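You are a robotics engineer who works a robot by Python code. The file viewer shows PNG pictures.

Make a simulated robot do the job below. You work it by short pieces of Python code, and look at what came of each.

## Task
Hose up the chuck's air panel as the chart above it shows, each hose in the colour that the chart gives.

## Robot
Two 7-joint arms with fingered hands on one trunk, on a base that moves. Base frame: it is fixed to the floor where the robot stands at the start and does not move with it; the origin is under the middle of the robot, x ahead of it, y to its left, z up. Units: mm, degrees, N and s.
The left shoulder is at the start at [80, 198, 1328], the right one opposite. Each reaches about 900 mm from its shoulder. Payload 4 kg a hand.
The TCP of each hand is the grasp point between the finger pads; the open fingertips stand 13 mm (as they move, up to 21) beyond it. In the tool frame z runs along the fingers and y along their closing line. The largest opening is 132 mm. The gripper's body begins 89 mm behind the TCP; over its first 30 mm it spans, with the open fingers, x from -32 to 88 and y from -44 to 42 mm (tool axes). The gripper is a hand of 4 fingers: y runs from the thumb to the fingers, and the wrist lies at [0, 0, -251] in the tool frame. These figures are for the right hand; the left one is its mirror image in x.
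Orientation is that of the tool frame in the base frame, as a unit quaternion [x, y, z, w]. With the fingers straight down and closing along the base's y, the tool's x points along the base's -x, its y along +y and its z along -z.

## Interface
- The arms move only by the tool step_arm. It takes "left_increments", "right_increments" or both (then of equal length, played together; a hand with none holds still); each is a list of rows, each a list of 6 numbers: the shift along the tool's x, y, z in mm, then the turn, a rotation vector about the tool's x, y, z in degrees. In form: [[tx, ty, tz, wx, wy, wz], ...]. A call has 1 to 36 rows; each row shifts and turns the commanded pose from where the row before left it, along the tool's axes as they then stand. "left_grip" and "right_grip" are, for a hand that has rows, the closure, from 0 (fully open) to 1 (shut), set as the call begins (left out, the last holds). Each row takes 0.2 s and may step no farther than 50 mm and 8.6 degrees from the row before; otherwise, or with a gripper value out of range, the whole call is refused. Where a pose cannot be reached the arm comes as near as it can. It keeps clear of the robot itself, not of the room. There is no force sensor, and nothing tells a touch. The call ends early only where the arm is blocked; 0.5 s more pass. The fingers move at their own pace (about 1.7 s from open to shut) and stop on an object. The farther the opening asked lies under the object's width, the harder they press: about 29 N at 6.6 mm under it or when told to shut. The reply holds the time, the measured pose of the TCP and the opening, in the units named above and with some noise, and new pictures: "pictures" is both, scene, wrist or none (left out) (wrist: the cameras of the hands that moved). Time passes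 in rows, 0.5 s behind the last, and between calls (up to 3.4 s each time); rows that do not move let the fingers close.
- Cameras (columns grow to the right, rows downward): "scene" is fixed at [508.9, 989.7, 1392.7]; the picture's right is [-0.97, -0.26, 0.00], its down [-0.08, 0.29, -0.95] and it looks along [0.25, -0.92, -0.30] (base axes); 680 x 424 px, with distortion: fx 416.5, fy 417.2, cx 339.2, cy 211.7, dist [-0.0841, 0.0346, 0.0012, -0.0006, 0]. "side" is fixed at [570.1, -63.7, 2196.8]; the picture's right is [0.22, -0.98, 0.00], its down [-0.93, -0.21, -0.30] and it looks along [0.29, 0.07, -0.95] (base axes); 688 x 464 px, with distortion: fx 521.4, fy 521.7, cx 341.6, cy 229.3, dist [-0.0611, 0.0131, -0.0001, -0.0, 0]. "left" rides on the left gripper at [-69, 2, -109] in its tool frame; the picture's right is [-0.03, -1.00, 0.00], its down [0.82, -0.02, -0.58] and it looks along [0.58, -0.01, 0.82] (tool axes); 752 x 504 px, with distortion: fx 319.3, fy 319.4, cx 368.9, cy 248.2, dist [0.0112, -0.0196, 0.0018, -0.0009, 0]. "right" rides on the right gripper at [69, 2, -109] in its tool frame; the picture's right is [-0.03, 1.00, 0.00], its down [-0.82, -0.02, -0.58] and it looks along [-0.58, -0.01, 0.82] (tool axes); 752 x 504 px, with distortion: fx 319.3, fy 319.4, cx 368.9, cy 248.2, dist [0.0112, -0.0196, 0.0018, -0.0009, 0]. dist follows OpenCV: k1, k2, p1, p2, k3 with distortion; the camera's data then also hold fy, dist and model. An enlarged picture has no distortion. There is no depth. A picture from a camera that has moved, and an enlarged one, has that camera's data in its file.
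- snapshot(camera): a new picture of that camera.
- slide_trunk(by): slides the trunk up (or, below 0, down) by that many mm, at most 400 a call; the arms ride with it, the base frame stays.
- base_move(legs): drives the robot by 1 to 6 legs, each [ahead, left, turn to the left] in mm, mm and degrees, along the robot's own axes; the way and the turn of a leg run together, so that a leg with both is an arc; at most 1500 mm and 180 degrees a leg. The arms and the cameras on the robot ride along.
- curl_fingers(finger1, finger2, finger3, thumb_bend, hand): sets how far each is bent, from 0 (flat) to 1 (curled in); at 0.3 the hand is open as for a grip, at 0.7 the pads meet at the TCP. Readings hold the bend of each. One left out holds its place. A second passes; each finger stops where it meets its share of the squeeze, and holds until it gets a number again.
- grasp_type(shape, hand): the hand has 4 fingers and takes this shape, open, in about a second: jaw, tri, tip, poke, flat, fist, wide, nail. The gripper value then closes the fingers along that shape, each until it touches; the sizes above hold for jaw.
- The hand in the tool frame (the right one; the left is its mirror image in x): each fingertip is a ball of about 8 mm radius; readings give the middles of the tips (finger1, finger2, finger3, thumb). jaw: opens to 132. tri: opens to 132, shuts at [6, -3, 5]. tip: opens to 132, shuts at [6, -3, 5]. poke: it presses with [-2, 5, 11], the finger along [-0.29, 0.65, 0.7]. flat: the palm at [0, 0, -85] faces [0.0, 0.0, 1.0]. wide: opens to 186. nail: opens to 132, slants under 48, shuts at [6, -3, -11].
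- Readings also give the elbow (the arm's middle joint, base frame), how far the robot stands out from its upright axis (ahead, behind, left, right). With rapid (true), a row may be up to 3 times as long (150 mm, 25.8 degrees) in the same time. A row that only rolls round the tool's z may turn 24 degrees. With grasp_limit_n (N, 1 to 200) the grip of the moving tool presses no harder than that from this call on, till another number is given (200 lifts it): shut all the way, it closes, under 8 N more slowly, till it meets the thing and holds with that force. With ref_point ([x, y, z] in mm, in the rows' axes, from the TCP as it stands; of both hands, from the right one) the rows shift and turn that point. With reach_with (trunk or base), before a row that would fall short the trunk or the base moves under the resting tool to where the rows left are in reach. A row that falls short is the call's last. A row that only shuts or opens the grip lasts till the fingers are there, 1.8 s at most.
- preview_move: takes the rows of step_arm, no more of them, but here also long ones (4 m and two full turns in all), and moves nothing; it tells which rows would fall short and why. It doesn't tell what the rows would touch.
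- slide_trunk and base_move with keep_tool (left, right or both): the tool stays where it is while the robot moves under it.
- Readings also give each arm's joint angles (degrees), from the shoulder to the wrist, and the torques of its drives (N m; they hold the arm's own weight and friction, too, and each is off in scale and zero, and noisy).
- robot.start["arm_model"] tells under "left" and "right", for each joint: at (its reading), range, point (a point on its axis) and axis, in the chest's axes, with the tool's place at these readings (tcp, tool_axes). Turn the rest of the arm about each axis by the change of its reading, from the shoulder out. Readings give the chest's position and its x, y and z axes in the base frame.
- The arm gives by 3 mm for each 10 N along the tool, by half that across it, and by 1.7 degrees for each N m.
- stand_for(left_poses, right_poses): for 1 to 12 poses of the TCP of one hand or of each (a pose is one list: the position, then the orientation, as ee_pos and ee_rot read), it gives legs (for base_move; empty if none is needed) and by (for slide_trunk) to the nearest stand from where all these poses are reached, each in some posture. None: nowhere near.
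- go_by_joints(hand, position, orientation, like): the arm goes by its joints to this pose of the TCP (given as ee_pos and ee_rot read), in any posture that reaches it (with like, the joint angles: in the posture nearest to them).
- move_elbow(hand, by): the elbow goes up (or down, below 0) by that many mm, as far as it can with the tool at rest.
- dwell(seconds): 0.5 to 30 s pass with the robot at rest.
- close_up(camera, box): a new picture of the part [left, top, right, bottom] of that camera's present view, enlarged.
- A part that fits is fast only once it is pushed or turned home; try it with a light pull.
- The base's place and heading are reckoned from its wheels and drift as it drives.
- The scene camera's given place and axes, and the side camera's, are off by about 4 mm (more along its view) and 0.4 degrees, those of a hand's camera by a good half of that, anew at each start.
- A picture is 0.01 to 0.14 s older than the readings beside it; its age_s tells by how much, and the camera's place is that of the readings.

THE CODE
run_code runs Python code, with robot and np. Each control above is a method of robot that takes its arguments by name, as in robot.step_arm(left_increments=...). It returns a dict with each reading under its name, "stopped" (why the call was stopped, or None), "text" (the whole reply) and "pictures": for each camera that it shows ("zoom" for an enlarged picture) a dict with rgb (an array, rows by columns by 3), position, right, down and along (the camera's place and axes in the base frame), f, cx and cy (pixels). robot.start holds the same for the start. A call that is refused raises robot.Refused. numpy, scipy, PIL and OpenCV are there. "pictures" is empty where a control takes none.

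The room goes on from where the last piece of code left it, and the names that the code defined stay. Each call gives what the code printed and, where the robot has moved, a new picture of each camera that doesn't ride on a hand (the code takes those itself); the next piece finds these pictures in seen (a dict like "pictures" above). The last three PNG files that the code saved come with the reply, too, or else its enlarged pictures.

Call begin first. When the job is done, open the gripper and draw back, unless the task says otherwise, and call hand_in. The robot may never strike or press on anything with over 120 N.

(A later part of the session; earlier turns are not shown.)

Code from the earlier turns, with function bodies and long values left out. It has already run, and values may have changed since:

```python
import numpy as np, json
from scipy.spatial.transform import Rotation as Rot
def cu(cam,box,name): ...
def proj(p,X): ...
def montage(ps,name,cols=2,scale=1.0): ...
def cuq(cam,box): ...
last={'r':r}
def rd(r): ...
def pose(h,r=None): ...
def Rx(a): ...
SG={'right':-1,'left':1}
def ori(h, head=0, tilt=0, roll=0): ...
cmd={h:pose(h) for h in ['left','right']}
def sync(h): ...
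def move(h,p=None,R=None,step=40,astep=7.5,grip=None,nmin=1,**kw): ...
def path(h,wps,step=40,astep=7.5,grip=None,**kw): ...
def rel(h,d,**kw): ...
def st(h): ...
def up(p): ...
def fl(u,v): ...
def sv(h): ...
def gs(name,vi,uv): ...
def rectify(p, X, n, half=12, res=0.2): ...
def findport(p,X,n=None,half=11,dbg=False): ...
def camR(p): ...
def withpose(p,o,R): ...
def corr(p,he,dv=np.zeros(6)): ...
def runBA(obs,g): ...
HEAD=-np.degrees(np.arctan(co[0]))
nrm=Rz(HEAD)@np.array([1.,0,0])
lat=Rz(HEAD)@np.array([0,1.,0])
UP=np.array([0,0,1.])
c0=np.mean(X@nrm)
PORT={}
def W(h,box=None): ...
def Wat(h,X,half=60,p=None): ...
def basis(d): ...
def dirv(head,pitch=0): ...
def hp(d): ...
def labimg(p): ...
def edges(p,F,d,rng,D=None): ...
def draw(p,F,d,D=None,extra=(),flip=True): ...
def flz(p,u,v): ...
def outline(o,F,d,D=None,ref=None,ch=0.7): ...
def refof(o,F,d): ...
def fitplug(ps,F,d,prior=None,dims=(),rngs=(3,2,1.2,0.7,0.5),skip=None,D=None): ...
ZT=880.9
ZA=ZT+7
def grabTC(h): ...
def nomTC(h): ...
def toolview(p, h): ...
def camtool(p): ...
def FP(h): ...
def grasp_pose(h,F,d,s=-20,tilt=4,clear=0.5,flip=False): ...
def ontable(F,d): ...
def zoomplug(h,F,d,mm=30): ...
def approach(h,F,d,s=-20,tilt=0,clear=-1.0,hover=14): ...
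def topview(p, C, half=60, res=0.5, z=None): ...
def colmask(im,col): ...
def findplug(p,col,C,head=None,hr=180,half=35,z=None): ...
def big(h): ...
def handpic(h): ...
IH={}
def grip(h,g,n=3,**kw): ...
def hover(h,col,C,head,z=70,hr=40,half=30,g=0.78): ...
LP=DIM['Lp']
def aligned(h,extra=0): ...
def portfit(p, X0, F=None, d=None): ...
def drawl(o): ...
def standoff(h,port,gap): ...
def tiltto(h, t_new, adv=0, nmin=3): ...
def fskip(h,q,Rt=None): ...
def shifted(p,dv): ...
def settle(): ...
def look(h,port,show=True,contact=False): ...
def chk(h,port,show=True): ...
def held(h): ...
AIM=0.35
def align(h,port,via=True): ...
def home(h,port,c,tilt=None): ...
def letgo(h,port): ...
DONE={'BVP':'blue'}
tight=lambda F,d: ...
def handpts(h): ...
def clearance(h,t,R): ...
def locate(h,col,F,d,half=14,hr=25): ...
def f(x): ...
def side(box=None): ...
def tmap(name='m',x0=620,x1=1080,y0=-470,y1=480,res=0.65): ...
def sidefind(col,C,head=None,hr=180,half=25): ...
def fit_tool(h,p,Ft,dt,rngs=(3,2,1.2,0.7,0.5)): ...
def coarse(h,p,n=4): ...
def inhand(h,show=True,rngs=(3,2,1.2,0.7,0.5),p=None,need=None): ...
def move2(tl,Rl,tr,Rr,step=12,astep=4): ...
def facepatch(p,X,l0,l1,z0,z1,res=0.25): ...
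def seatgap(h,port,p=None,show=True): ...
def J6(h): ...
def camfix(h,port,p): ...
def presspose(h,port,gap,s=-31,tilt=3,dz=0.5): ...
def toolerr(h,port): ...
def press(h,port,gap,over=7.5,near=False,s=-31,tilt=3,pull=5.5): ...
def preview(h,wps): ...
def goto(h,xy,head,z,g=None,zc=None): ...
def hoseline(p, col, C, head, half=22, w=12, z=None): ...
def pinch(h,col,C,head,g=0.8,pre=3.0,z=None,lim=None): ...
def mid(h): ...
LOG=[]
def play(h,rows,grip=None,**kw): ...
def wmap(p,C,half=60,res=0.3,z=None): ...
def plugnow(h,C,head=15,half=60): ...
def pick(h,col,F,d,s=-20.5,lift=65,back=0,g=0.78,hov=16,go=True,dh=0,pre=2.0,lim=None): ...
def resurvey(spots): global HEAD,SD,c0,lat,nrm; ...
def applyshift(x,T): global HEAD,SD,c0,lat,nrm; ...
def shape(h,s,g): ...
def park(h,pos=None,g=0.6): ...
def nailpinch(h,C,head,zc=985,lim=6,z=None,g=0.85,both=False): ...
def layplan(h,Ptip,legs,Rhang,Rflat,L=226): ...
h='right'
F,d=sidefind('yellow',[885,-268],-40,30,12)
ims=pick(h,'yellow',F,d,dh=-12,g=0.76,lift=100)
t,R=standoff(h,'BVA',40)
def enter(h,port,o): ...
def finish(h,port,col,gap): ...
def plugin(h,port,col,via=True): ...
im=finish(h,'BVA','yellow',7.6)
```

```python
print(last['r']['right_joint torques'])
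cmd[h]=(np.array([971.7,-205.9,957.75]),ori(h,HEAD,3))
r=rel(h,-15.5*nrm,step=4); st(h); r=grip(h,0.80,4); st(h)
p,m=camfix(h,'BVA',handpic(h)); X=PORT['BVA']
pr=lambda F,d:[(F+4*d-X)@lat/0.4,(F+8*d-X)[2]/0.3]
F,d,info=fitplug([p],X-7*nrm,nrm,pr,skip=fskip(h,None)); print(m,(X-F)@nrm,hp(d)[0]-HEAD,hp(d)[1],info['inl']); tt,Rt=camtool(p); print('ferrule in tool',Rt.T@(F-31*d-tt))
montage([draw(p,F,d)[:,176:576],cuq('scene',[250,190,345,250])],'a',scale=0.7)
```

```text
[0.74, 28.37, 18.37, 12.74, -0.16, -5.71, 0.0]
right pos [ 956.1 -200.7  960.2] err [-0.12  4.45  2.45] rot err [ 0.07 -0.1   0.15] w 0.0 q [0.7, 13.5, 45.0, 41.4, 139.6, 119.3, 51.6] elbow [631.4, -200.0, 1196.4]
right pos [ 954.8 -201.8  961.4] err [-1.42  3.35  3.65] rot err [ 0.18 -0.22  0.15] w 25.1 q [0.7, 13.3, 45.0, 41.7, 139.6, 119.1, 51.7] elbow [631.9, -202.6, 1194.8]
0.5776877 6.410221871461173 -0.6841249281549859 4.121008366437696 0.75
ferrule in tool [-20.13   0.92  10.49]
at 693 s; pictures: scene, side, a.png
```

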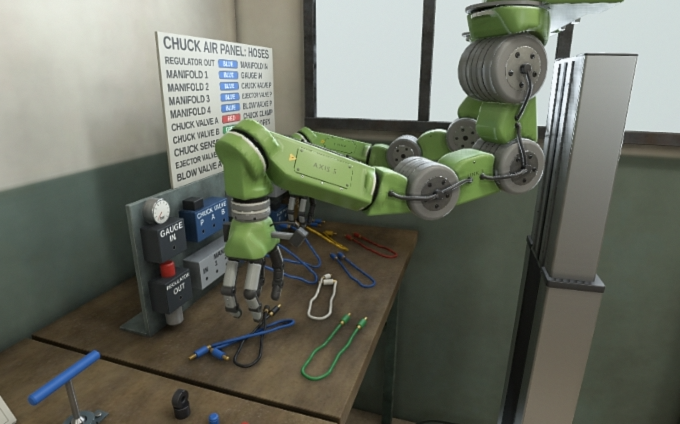

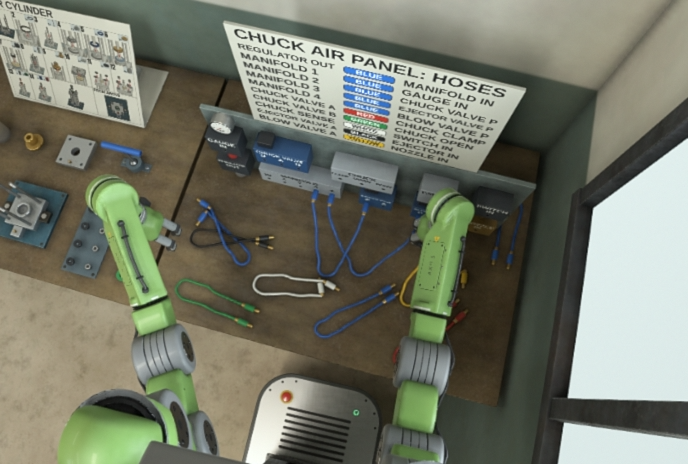

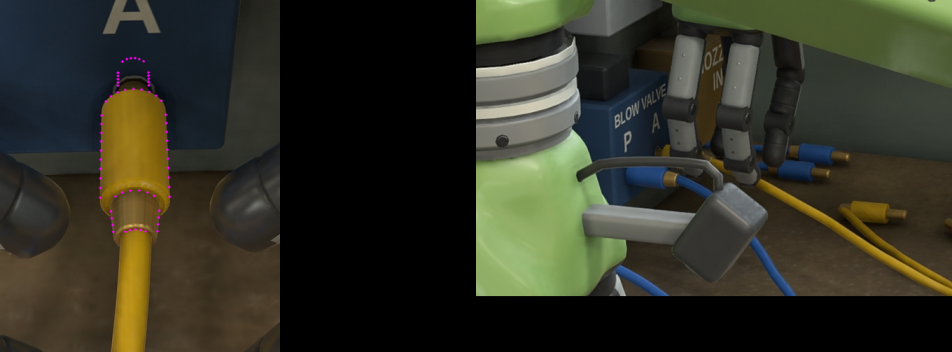

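```python
def portpic(h,port):
    X=PORT[port]; p0=W(h); u,v=proj(p0,X+0*UP-8*nrm); half=max(42,319*42/((X-p0['position'])@p0['along'])); v=min(v,504-half)
    return W(h,[u-half*1.492,v-half,u+half*1.492,v+half])
def inhole(h,port):
    p0=portpic(h,port); p,m=camfix(h,port,p0); X=PORT[port]
    if m<0.75: p=p0
    best=None
    for g0 in (0.4,3,5.5,8):
        pr=lambda F,d:[(F+((X-F)@nrm+2)*d-X)@lat/0.35,(F+((X-F)@nrm+2)*d-X)[2]/0.25,d[2]/0.05]
        F,d,info=fitplug([p],X-g0*nrm,nrm,pr,skip=fskip(h,None),rngs=(2,1.2,.7,.5))
        if best is None or info['inl']>best[2]+0.03: best=(F,d,info['inl'])
    F,d,inl=best; tt,Rt=camtool(p)
    return dict(p=p,F=F,d=d,inl=inl,m=m,gap=(X-F)@nrm,tt=tt,Rt=Rt,X=X)
def play(h,rows,grip=None,**kw):
    for i in range(0,len(rows),36):
        a={h+'_increments':rows[i:i+36]}
        if grip is not None and i==0: a[h+'_grip']=float(grip)
        r=rd(robot.step_arm(**a,**kw)); LOG.append(r['text'])
        extra=[l for l in r['text'].split('\n') if l and not l.startswith(('time_s','left_','right_','trunk travel','robot x','stands out','chest ')) and 'joints allow' not in l]
        if extra: print('NOTE',extra)
        if r['stopped'] or any('short' in l for l in extra):
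            sync(h); raise RuntimeError('move ended early: %s'%r['stopped'])
    p,R=pose(h); c,Rc=cmd[h]
    if np.linalg.norm(p-c)>20 or np.degrees(Rot.from_matrix(R@Rc.T).magnitude())>4:
        st(h); raise RuntimeError('pose not reached (record not resynced)')
    return r
def press(h,port,gap=0.5,over=7.5,near=False,s=-31,tilt=3,pull=5.0):
    if not near:
        t,R=presspose(h,port,gap,s,tilt); move(h,t+22*UP,R,step=15,grip=0.80); settle()
    R=ori(h,HEAD,tilt)
    for it in range(3):
        o=inhole(h,port); c=o['F']+s*o['d']; dl=c-0.3*UP-R@FP(h)-o['tt']
        if it and abs(dl[2])<0.8 and abs(dl@nrm)<1.5 and abs(dl@lat)<1.5: break
        if o['inl']<0.45: raise RuntimeError('poor fit in hole')
        move(h,cmd[h][0]+dl,R,step=5,astep=2); settle()
    gap=max(o['gap']-0.5,0); lev=PORT[port]-(o['gap']-s)*nrm-c; lev-=(lev@nrm)*nrm
    j0=J6(h); grip(h,1.0,4,grasp_limit_n=200); base=(cmd[h][0]-pose(h)[0])@nrm
    if gap>1: rel(h,lev,nmin=2)
    gs=[o['gap']]; js=[J6(h)]; adv=0
    for tgt in ([gap+1] if gap>2 else [])+[gap+over-3,gap+over+0.5]:
        rel(h,(tgt-adv)*nrm,step=1.5); adv=tgt; o=inhole(h,port); gs.append(o['gap']); js.append(J6(h))
        give=(cmd[h][0]-pose(h)[0])@nrm-base
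        if o['gap']>3.5 and give>7: print(' jam'); break
    give=min(give,adv); rel(h,-(give+pull)*nrm,step=2.5); js.append(J6(h)); gs.append(inhole(h,port)['gap'])
    print(' press J6',j0,js,'gaps',np.array(gs),'give %.1f'%give,'lev',lev[2].round(1))
    rel(h,(pull-0.5)*nrm,nmin=2); grip(h,0.80,4)
    path(h,[(cmd[h][0]-3*nrm+10*UP,None,6),(cmd[h][0]-12*nrm+40*UP,None,12)]); settle()
    g_,im2=seatgap(h,port); return g_,[im2]
im=finish(h,'BVA','yellow',6.4); montage([im],'a',cols=1,scale=0.6); park(h,[830,-60,1040]); tmap(x0=640,y0=-450,y1=-100,res=0.7)
```

```text
press J6 -0.05 [-0.44, -2.1, -1.86, -2.96, 0.85] gaps [ 5.18  4.7   0.01 -0.22 -0.3 ] give 5.9 lev 2.2
 BVA seat gap -0.49 lat 0.04 | match 0.97 inl 0.75
at 712 s; pictures: scene, side, a.png, m.png
```

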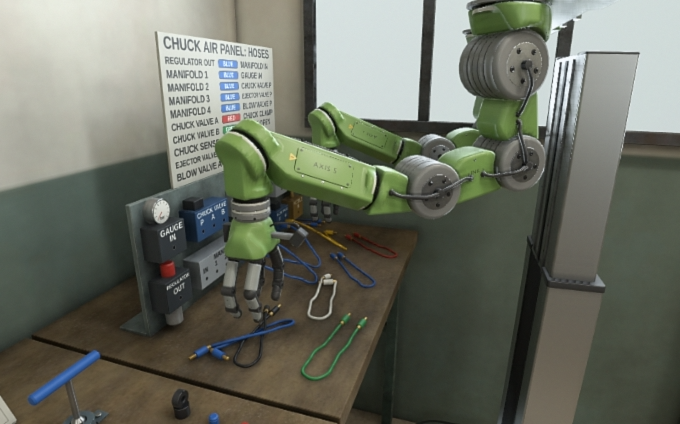

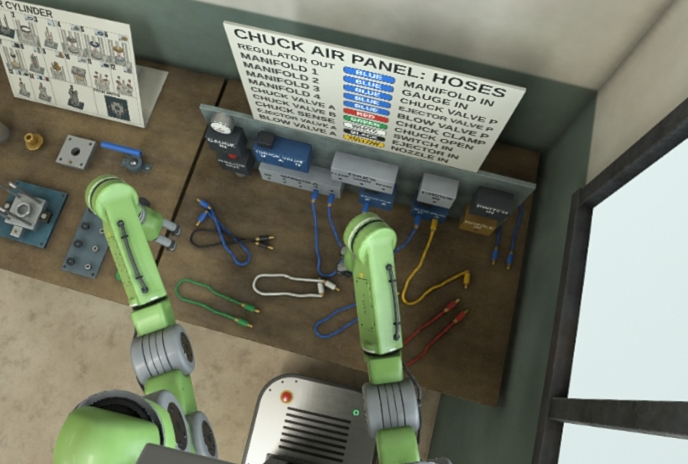

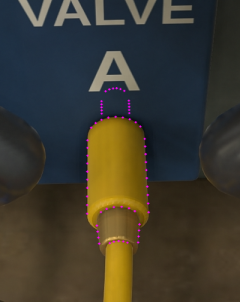

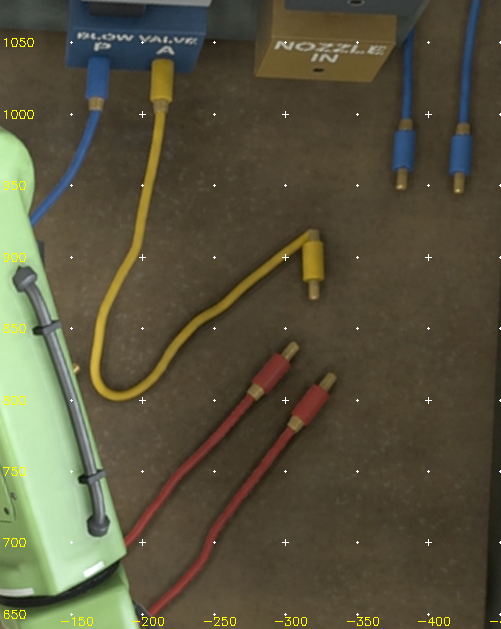

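```python
def laydown(h,xy,head,ztop=70,drag=30):
    R=ori(h,head,0); u=dirv(head)[:2]; xy=np.array(xy,float)
    path(h,[(np.r_[xy+drag*u,ZT+ztop],R,10),(np.r_[xy+drag*u,ZT+ztop-25],None,6),(np.r_[xy,ZT+8],None,5),(np.r_[xy,ZT+0.5],None,4)],astep=4)
    grip(h,0.85,4); grip(h,0.72,4,grasp_limit_n=200); rel(h,[0,0,45],step=8)
h='right'; ims=nailpinch(h,[874,-263],-53,both=True)
r=rel(h,[0,0,55],step=8); r=rd(robot.dwell(seconds=1)); ims.append(mid(h))
laydown(h,[872,-255],-45); ims.append(up(W(h))); montage(ims,'a',cols=4,scale=0.5)
```

```text
pinch gaps front 17.1 rear 17.3
at 738 s; pictures: scene, side, a.png
```

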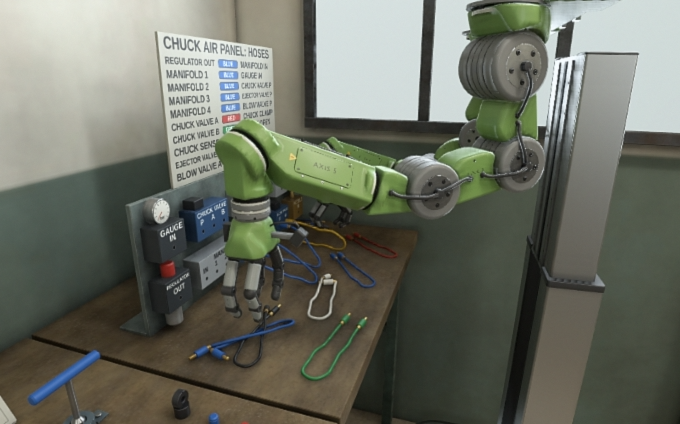

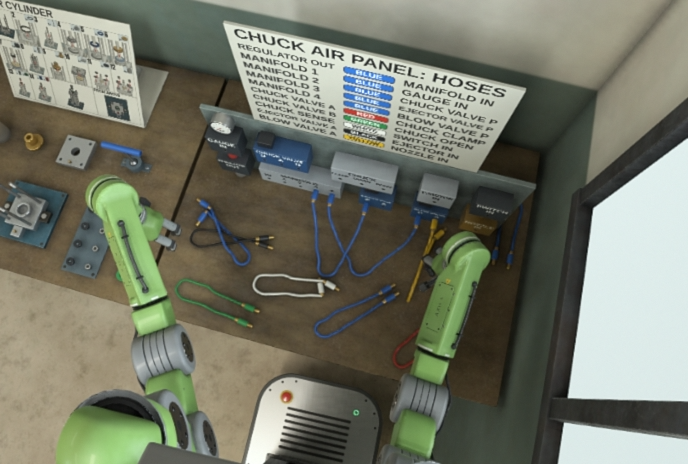

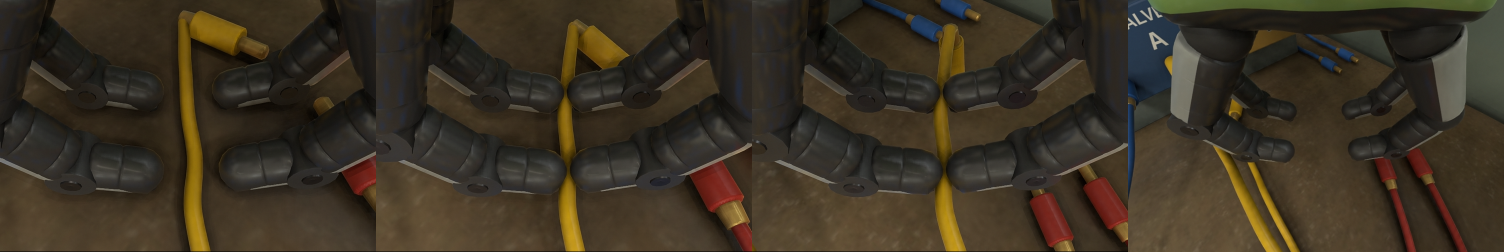

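```python
rel(h,[-20,0,50]); shape(h,'jaw',0.6); park(h,[830,-60,1040]); tmap(x0=740,y0=-400,y1=-120,res=0.5); cu('scene',[250,185,380,275],'b');
```

```text
at 745 s; pictures: scene, side, m.png, b.png
```

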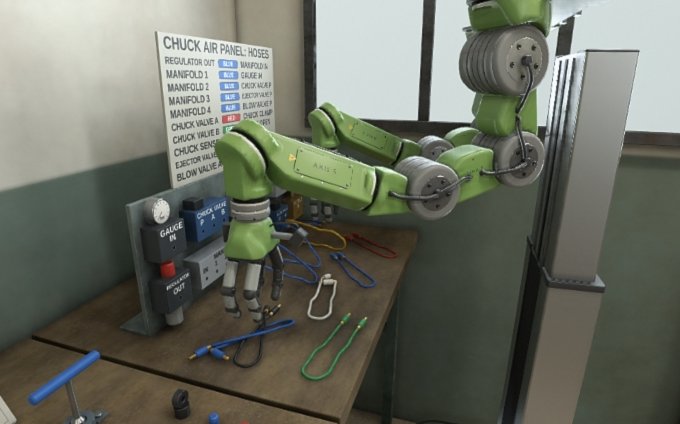

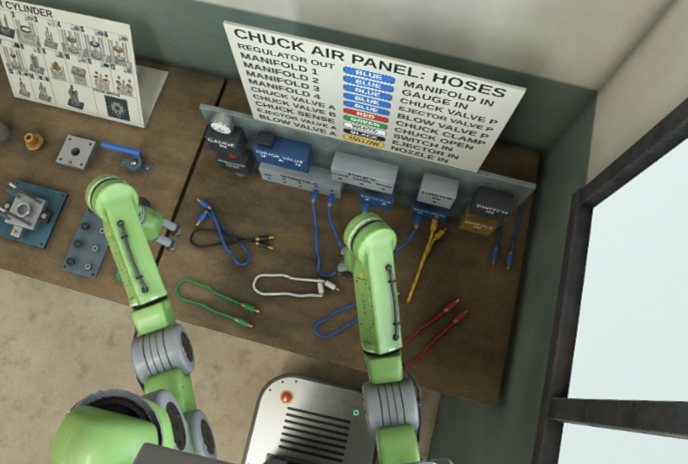

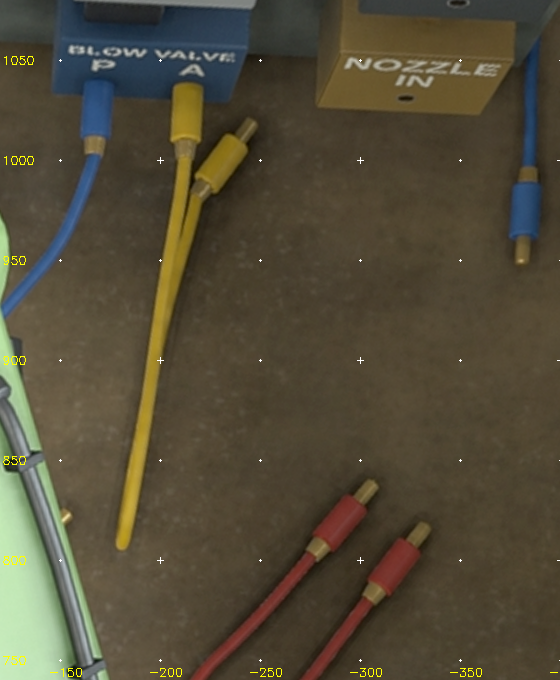

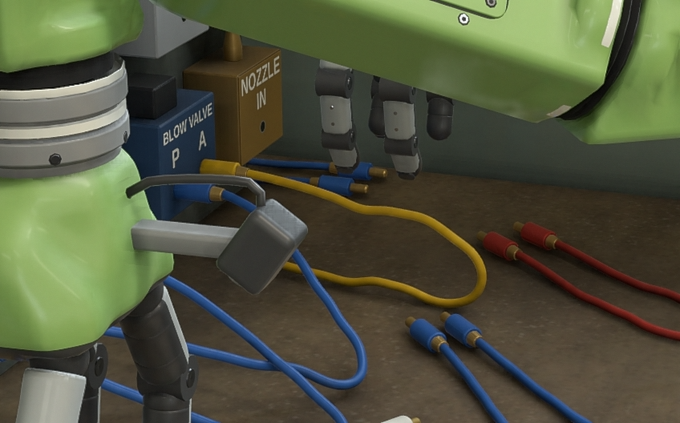

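```python
h='right'; ims=nailpinch(h,[882,-196],-9,both=True,zc=1000,lim=8)
r=move(h,[862,-225,ZT+25],ori(h,-35,0),step=6,astep=3); ims.append(up(W(h)))
r=move(h,[878,-238,ZT+52],ori(h,-45,10),step=6,astep=3); rd(robot.dwell(seconds=1)); ims.append(up(W(h)))
montage(ims[1:],'a',cols=3,scale=0.6); cu('scene',[250,185,380,275],'b');
```

```text
pinch gaps front 17.2 rear 18.9
at 763 s; pictures: scene, side, a.png, b.png
```

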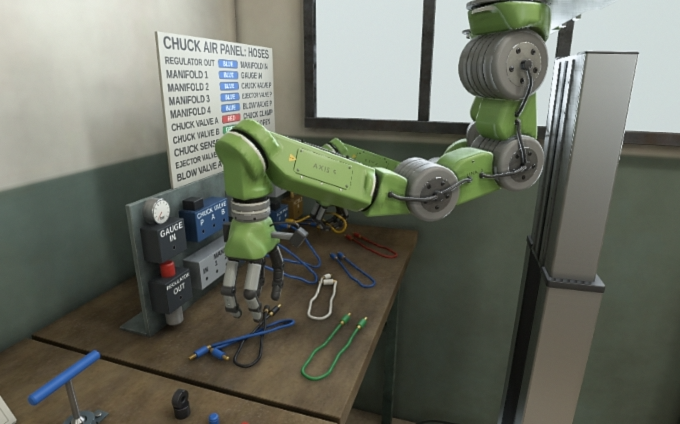

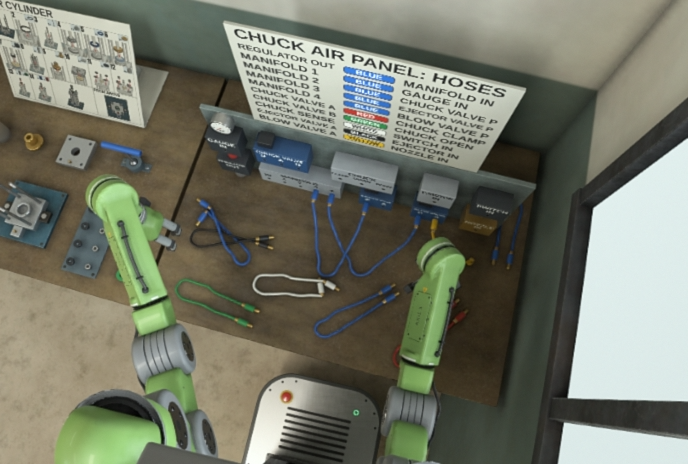

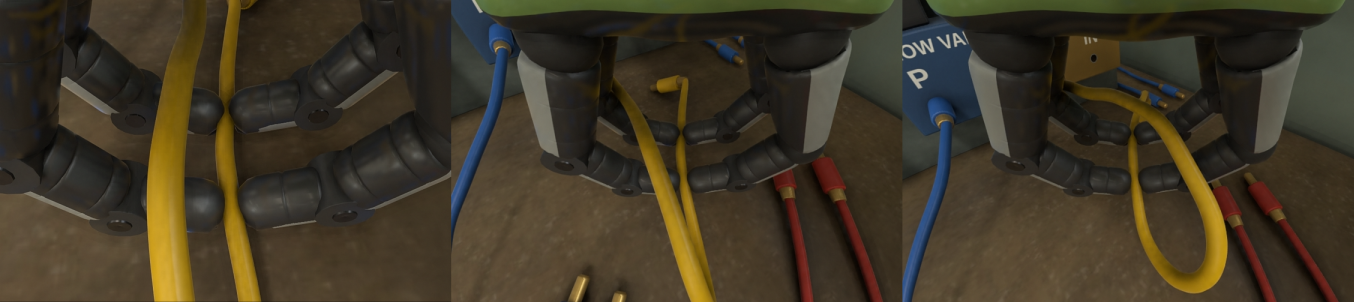

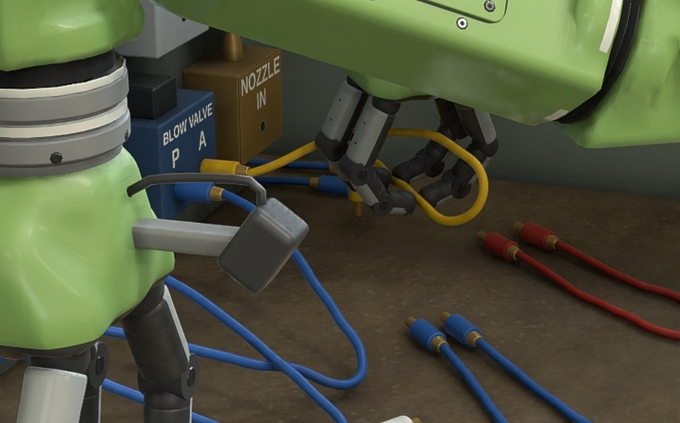

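```python
r=path(h,[([891,-226,ZT+50],ori(h,-45,8),6),([888,-228,ZT+38],ori(h,-45,6),4),([865,-236,ZT+20],ori(h,-45,3),4),([846,-241,ZT-1],ori(h,-45,0),4)],astep=2)
p=W(h); F,d,sc=findplug(p,'yellow',[940,-308],20,120,45); print(F,hp(d)[0],sc)
montage([draw(p,F,d),cuq('scene',[250,185,380,275])],'a',scale=0.7)
```

```text
[ 947.72 -300.55  887.9 ] 20.0 1.5389258240565589
at 768 s; pictures: scene, side, a.png
```

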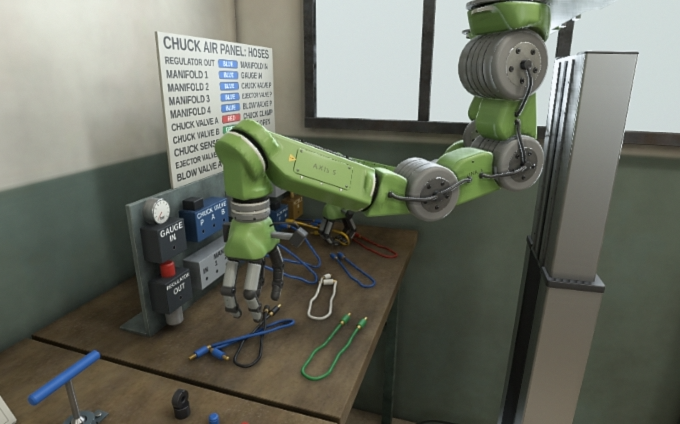

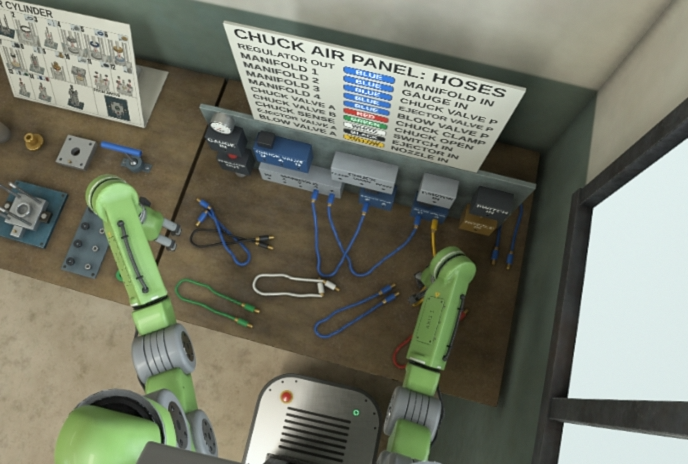

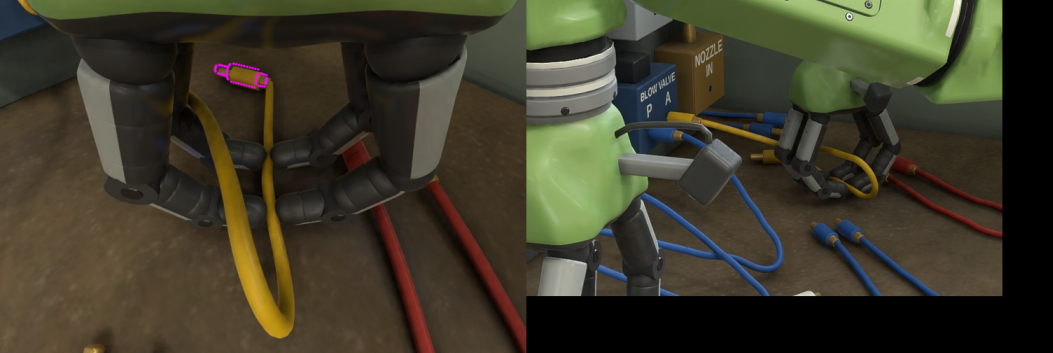

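```python
def pn(h,col,F,head=20,hr=120,half=50):
    p=W(h); F2,d,sc=findplug(p,col,F,head,hr,half); print('plug',F2[:2],round(hp(d)[0]),round(sc,2)); return F2,d,p
grip(h,0.93,4); grip(h,0.86,4,grasp_limit_n=200); F,d,p=pn(h,'yellow',F); ims=[up(p)]
r=move(h,[852,-218,ZT+0],ori(h,-45,0),step=3); F,d,p=pn(h,'yellow',F); ims.append(up(p))
grip(h,0.72,4); r=move(h,[856,-205,ZT+20],ori(h,-40,0),step=3); F,d,p=pn(h,'yellow',F); ims.append(up(p))
montage(ims,'a',cols=3,scale=0.6)
```

```text
plug [ 968.24 -311.66] 32 1.42
plug [ 972.26 -299.02] 36 1.31
plug [ 969.78 -295.63] 32 1.5
at 777 s; pictures: scene, side, a.png
```

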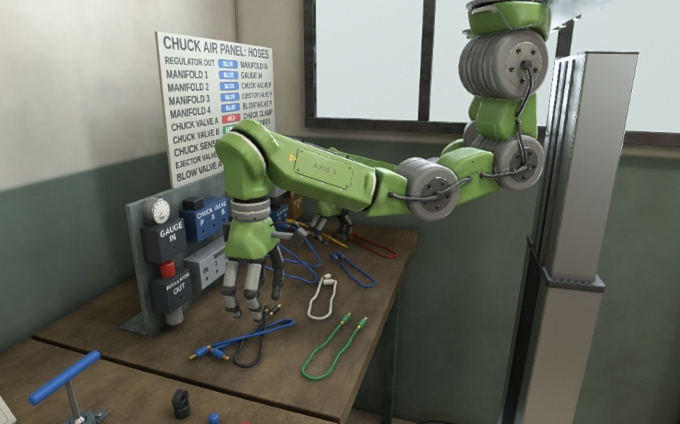

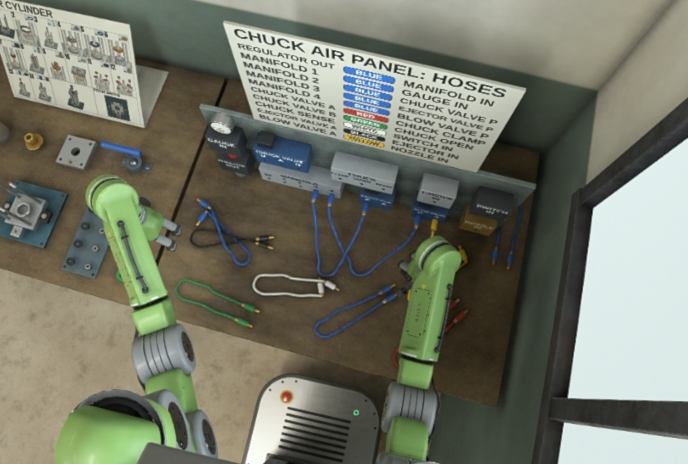

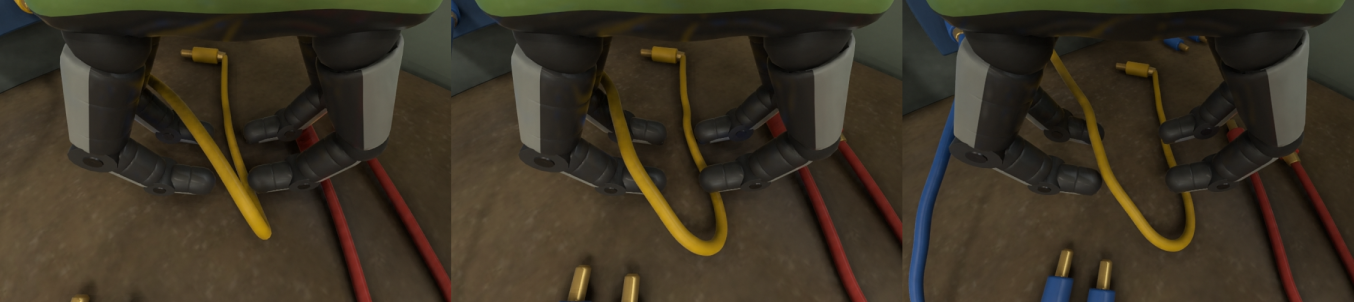

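```python
rel(h,[0,0,8],step=3); grip(h,0.55,5); grip(h,0.3,6); F,d,p=pn(h,'yellow',F); r=rel(h,[0,0,75],step=6); F,d,p=pn(h,'yellow',F)
move(h,[890,-300,1000],ori(h,0)); shape(h,'jaw',0.5); F,d,p=pn(h,'yellow',F); montage([draw(p,F,d)],'a',cols=1,scale=0.8)
```

```text
plug [ 972.81 -295.75] 32 1.32
plug [ 968.83 -291.86] 32 1.56
plug [ 971.31 -291.75] 28 1.47
at 790 s; pictures: scene, side, a.png
```

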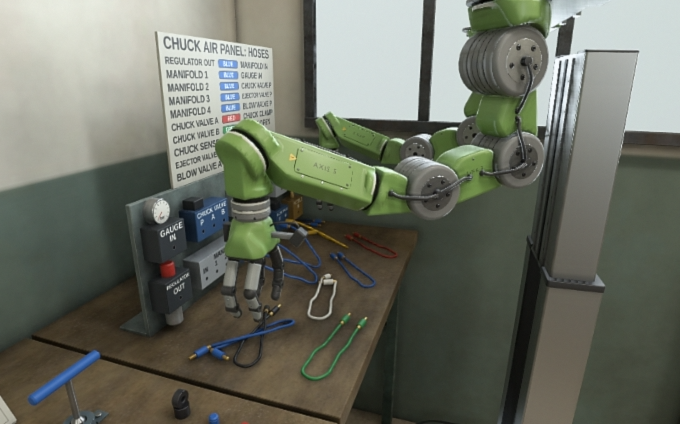

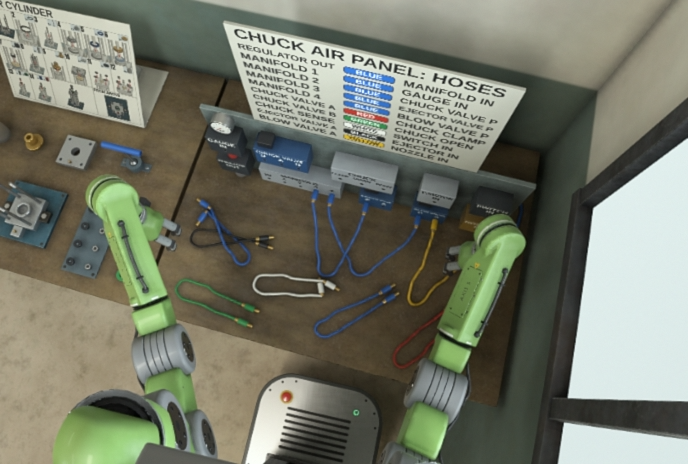

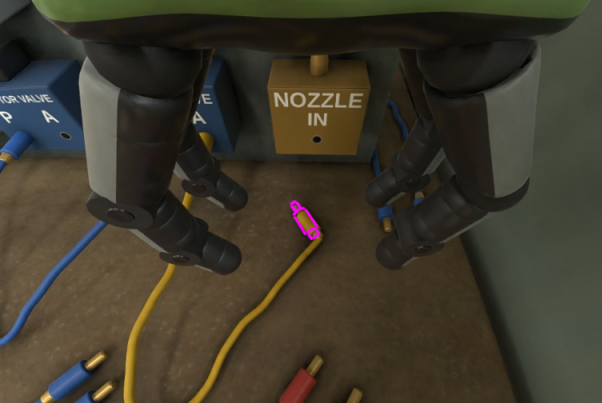

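```python
ims=pick(h,'yellow',F,d,dh=-32,g=0.68,s=-19,lift=70,back=15); montage(ims,'a',cols=2,scale=0.6)
```

```text
plug [ 969.13 -293.8   887.51] [32.01 -0.75] inl 0.95
 in tool [24.22  0.19  7.7 ] yaw,pitch [ 9.67 -6.98] inl 0.31
 in tool [33.89  3.13  2.08] yaw,pitch [ 3.49 19.65] inl 0.25
 tips [13.7  6.6  5.6  2.8 -8.5  3.3 -3.9  6.5]
Traceback (most recent call last):
  File "code89", line 1, in <module>
    ims=pick(h,'yellow',F,d,dh=-32,g=0.68,s=-19,lift=70,back=15); montage(ims,'a',cols=2,scale=0.6)
  File "code67", line 21, in pick
    if not held(h) or inl<0.45: montage(ims,'a'); raise RuntimeError('not held well')
                                                  ^^^^^^^^^^^^^^^^^^^^^^^^^^^^^^^^^^^
RuntimeError: not held well
at 802 s; pictures: scene, side, a.png
```

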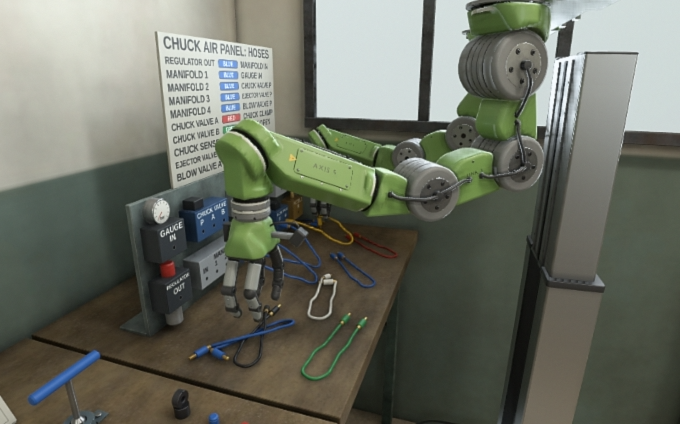

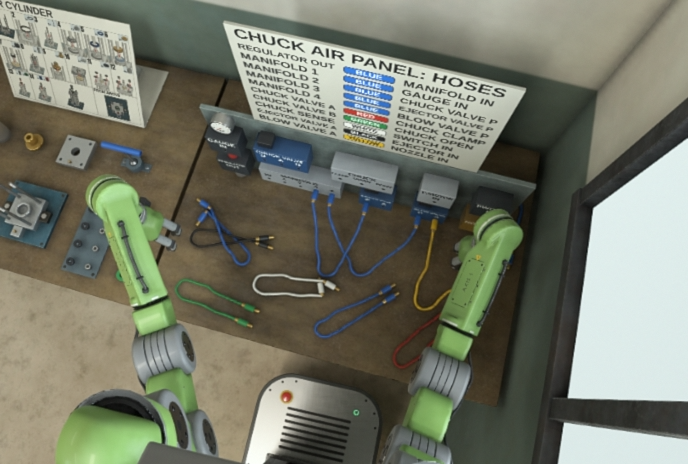

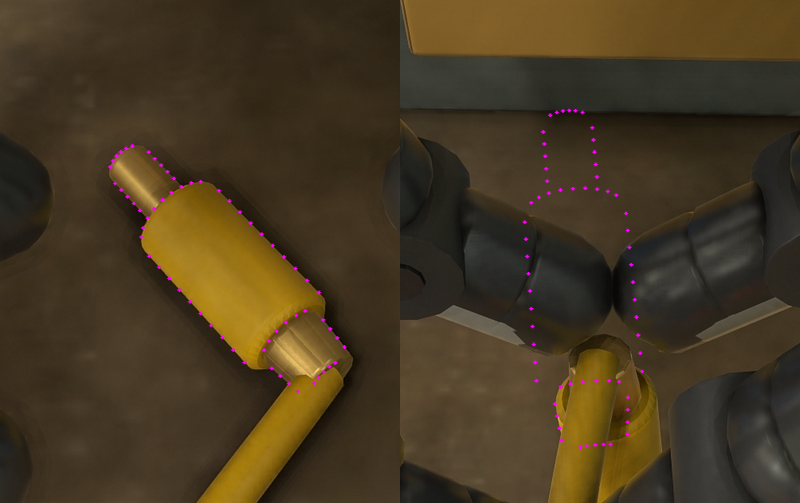

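```python
def relay_rear(h,head=None,fwd=20,drag=42,pre=2.0):
    rd(robot.curl_fingers(finger2=0.6,finger3=0.6,hand=h)); p0,R=cmd[h]
    if head is not None: R=ori(h,head,0)
    u=R@np.array([SG[h],0,0]); p=W(h); tt,_=camtool(p); ez=(p0-0.5*(tt+pose(h)[0]))[2]; zt=ZT+13-pre+ez; a=p0+fwd*u
    path(h,[(np.r_[a[:2],zt+52],R,8),(np.r_[(a-4*u)[:2],zt+42],None,4),(np.r_[(a-0.55*drag*u)[:2],zt+28],None,4),(np.r_[(a-0.95*drag*u)[:2],zt+10],None,4),(np.r_[(a-drag*u)[:2],zt+4],None,3),(np.r_[(a-drag*u)[:2],zt],None,3)],astep=3)
    return mid(h)
im=relay_rear(h,-15,fwd=15); print(last['r']['right_fingertips']); montage([im],'a',cols=1,scale=0.7)
```

```text
[[17.9, 13.7, 6.6], [-18.5, 24.0, 4.3], [-17.2, -24.5, 5.1], [18.6, -3.9, 6.5]]
at 809 s; pictures: scene, side, a.png
```

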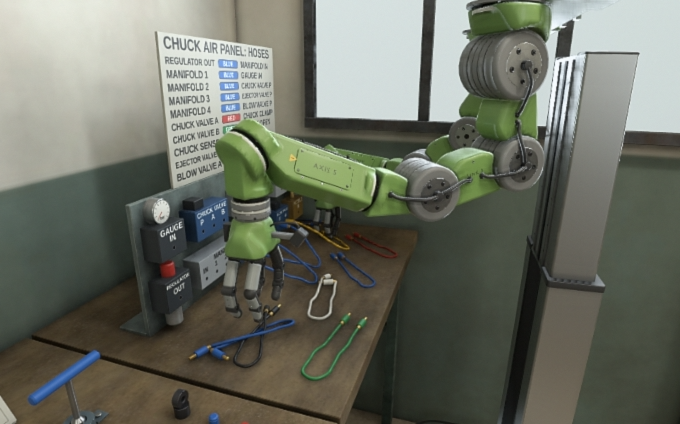

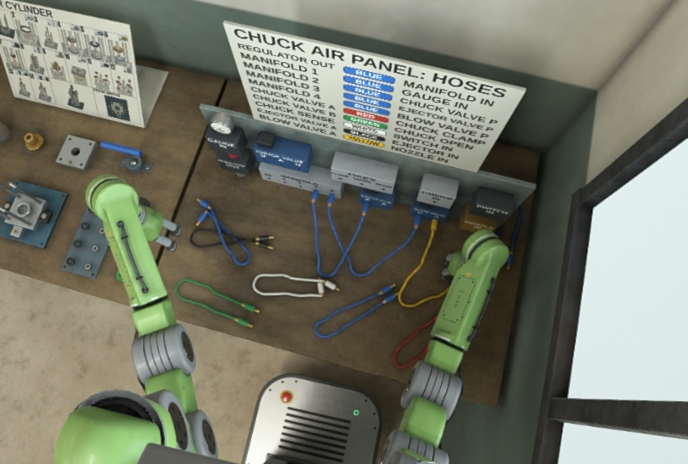

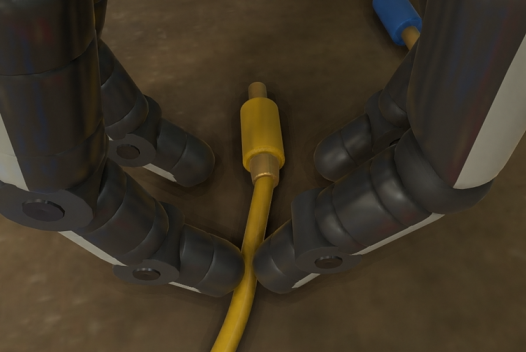

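```python
def tablefit(h,col):
    tt,Rt=camtool(W(h)); u=Rt@np.array([SG[h],0,0]); p,F,d,inl=locate(h,col,np.r_[(tt+45*u)[:2],ZA],u,half=22,hr=45); tt,Rt=camtool(p)
    Ft,dt=Rt.T@(F-tt),Rt.T@d; print(' in tool',Ft*[SG[h],1,1],'yaw %.1f'%np.degrees(np.arcsin(dt[1])),'inl',inl); return Ft,dt,F,d,p
Ft,dt,F,d,p=tablefit(h,'yellow')
rel(h,[0,0,2.5]); rd(robot.curl_fingers(finger1=0.65,thumb_bend=0.65,hand=h)); Ft,dt,F,d,p=tablefit(h,'yellow')
u=cmd[h][1]@np.array([SG[h],0,0]); rel(h,(Ft[0]*SG[h]-38)*u,step=4); Ft,dt,F,d,p=tablefit(h,'yellow'); montage([mid(h)],'a',cols=1,scale=0.7)
```

```text
in tool [44.06  0.93  7.99] yaw 2.3 inl 0.97
 in tool [32.3   1.53  9.  ] yaw 31.6 inl 0.89
 in tool [30.29  2.91  8.67] yaw 39.7 inl 0.89
at 811 s; pictures: scene, side, a.png
```

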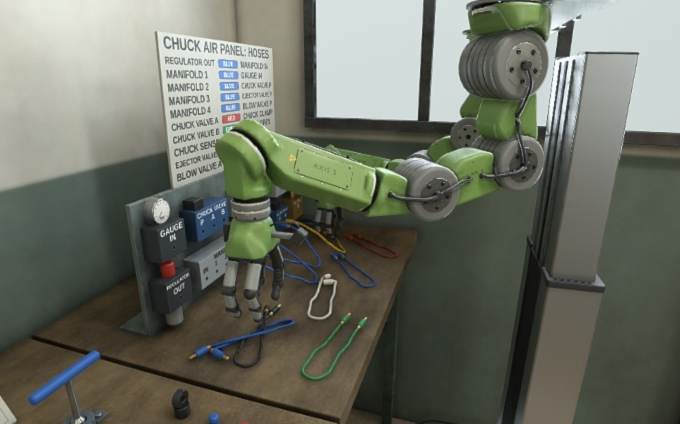

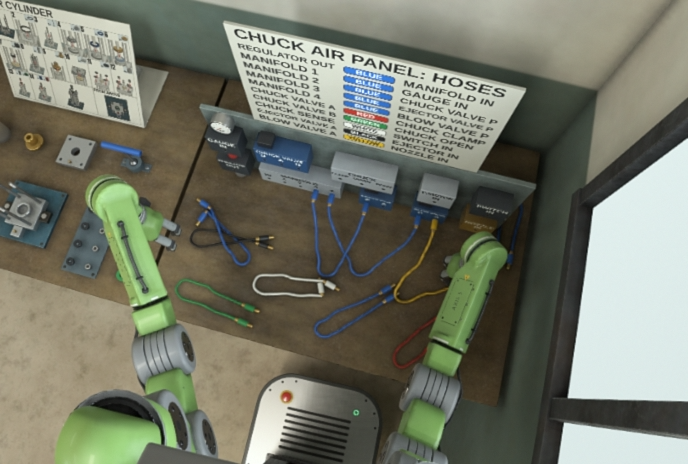

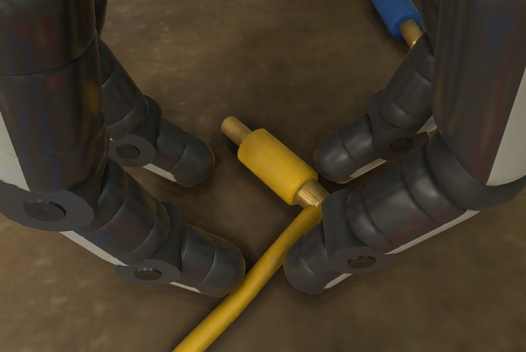

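```python
def rearpt(h): return cmd[h][0]+cmd[h][1]@np.array([-18.*SG[h],0,5])
def turn_rear(h,head,adv=0):
    c=rearpt(h); R=ori(h,head,0); return move(h,c+adv*dirv(head)-R@np.array([-18.*SG[h],0,5]),R,step=4,astep=3)
def joint_dist(h,col,head):
    p=W(h); tt,Rt=camtool(p); c=tt+Rt@np.array([20.*SG[h],0,5]); p=W(h,[369-150,248-110,369+150,248+91]); F,d,sc=findplug(p,col,c,head,100,35)
    F,d,info=fitplug([p],F,d,ontable,skip=fskip(h,None)); J=Rt.T@(F-34*d-tt)*[SG[h],1,1]; print(' joint in tool',J,'from rear %.1f'%np.hypot(J[0]+18,J[1]),'plug heading %.0f'%hp(d)[0],info['inl']); return J,F,d
rd(robot.curl_fingers(finger2=0.5,finger3=0.5,hand=h)); turn_rear(h,-45); J,F,d=joint_dist(h,'yellow',20)
turn_rear(h,-45,np.hypot(J[0]+18,J[1])-21); J,F,d=joint_dist(h,'yellow',20); montage([mid(h)],'a',cols=1,scale=0.7)
```

```text
joint in tool [ 15.03 -10.04   9.11] from rear 34.5 plug heading 27 0.91
 joint in tool [  6.34 -11.     8.87] from rear 26.7 plug heading 22 0.88
at 817 s; pictures: scene, side, a.png
```

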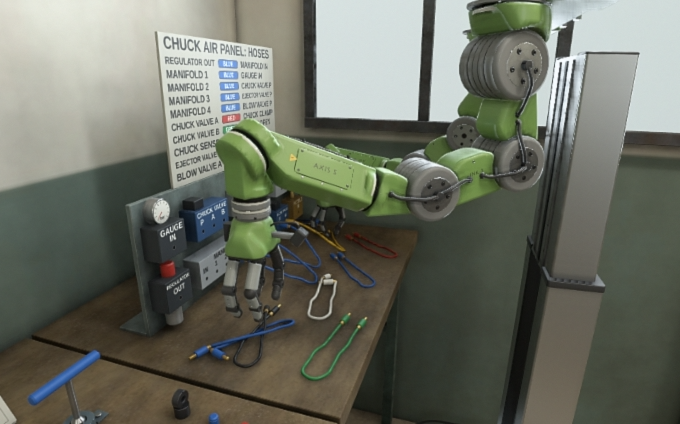

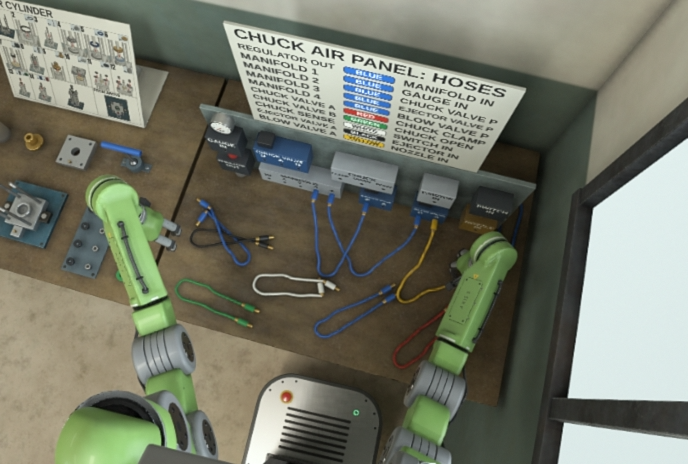

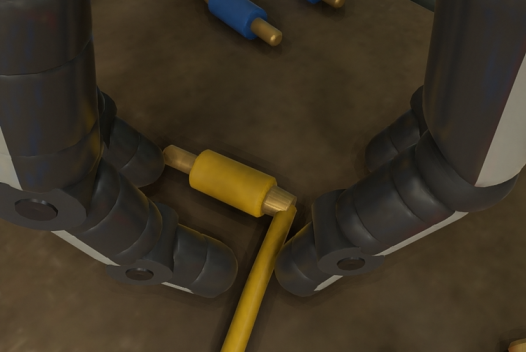

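```python
turn_rear(h,-45,4); rel(h,[0,0,-2.5]); r=rd(robot.curl_fingers(finger1=0.75,thumb_bend=0.75,hand=h)); r=rd(robot.dwell(seconds=1)); print(r['right_fingertips'])
J,F,d=joint_dist(h,'yellow',20); ims=[mid(h)]
rel(h,[0,0,12],step=4); ims.append(mid(h)); print(last['r']['right_fingertips']); montage(ims,'a',cols=2,scale=0.6)
```

```text
[[17.7, 5.5, 1.7], [-17.8, 40.0, 4.7], [-18.1, -41.0, 4.0], [13.9, -14.6, 4.1]]
 joint in tool [ 4.88 -5.57  6.03] from rear 23.5 plug heading 11 0.95
[[17.7, 5.5, 1.7], [-17.9, 40.8, 5.3], [-17.7, -40.0, 4.9], [14.2, -15.2, 4.8]]
at 822 s; pictures: scene, side, a.png
```

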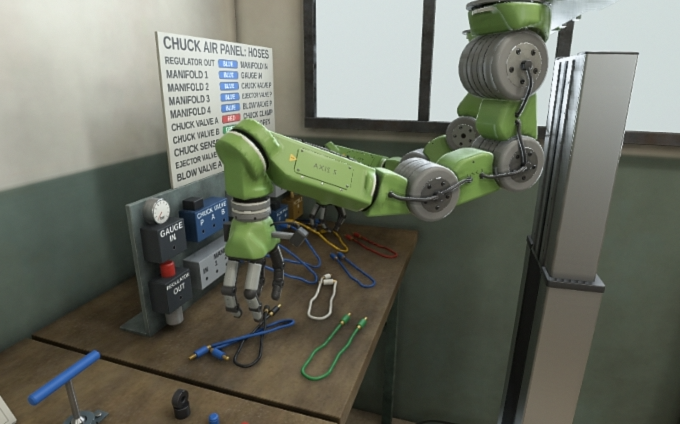

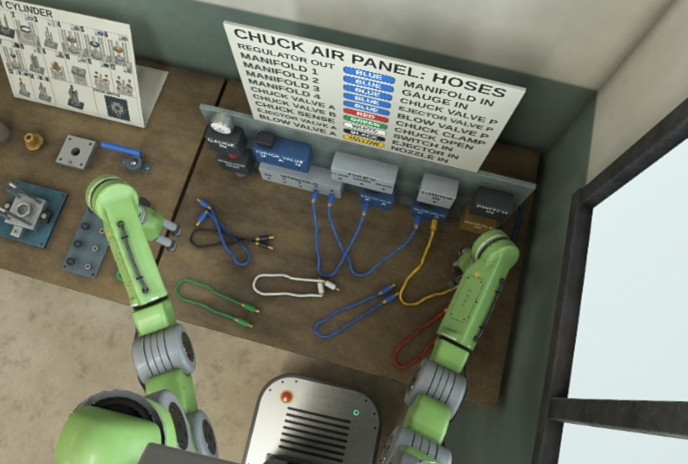

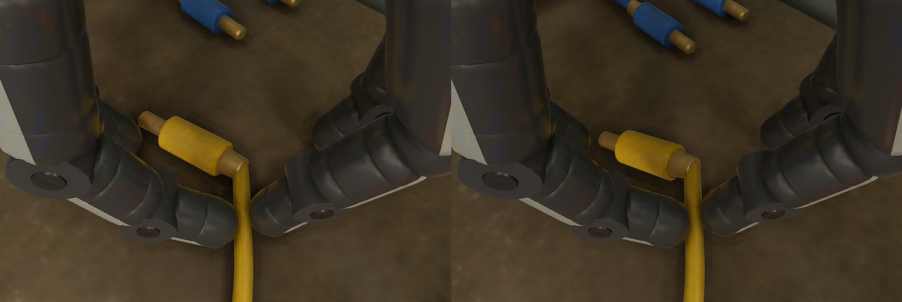

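```python
rel(h,[0,0,50],step=6); ims=[relay_rear(h,-35,fwd=25)]; Ft,dt,F,d,p=tablefit(h,'yellow')
if abs(dt[1])<0.35 and 34<Ft[0]*SG[h]<42:
    IH[h]=(Ft,dt); grip(h,1.0,8,grasp_limit_n=10); inhand(h); p0=cmd[h][0]
    path(h,[(p0+[0,0,12],None,4),(p0+[0,0,70],None,10)]); rd(robot.dwell(seconds=1.5)); p,F,d,inl=inhand(h); print(last['r']['right_fingertips']); ims.append(draw(p,F,d))
montage(ims,'a',cols=2,scale=0.6)
```

```text
in tool [37.43 -4.4   6.97] yaw 3.7 inl 0.98
 in tool [34.66  2.72 -1.32] yaw,pitch [12.08 22.25] inl 0.84
 in tool [35.76  2.64 -0.34] yaw,pitch [11.49 22.82] inl 0.83
[[18.4, 5.7, 6.9], [-17.9, 12.0, 4.5], [-18.5, -12.9, 5.3], [18.6, -8.1, 6.6]]
at 836 s; pictures: scene, side, a.png
```

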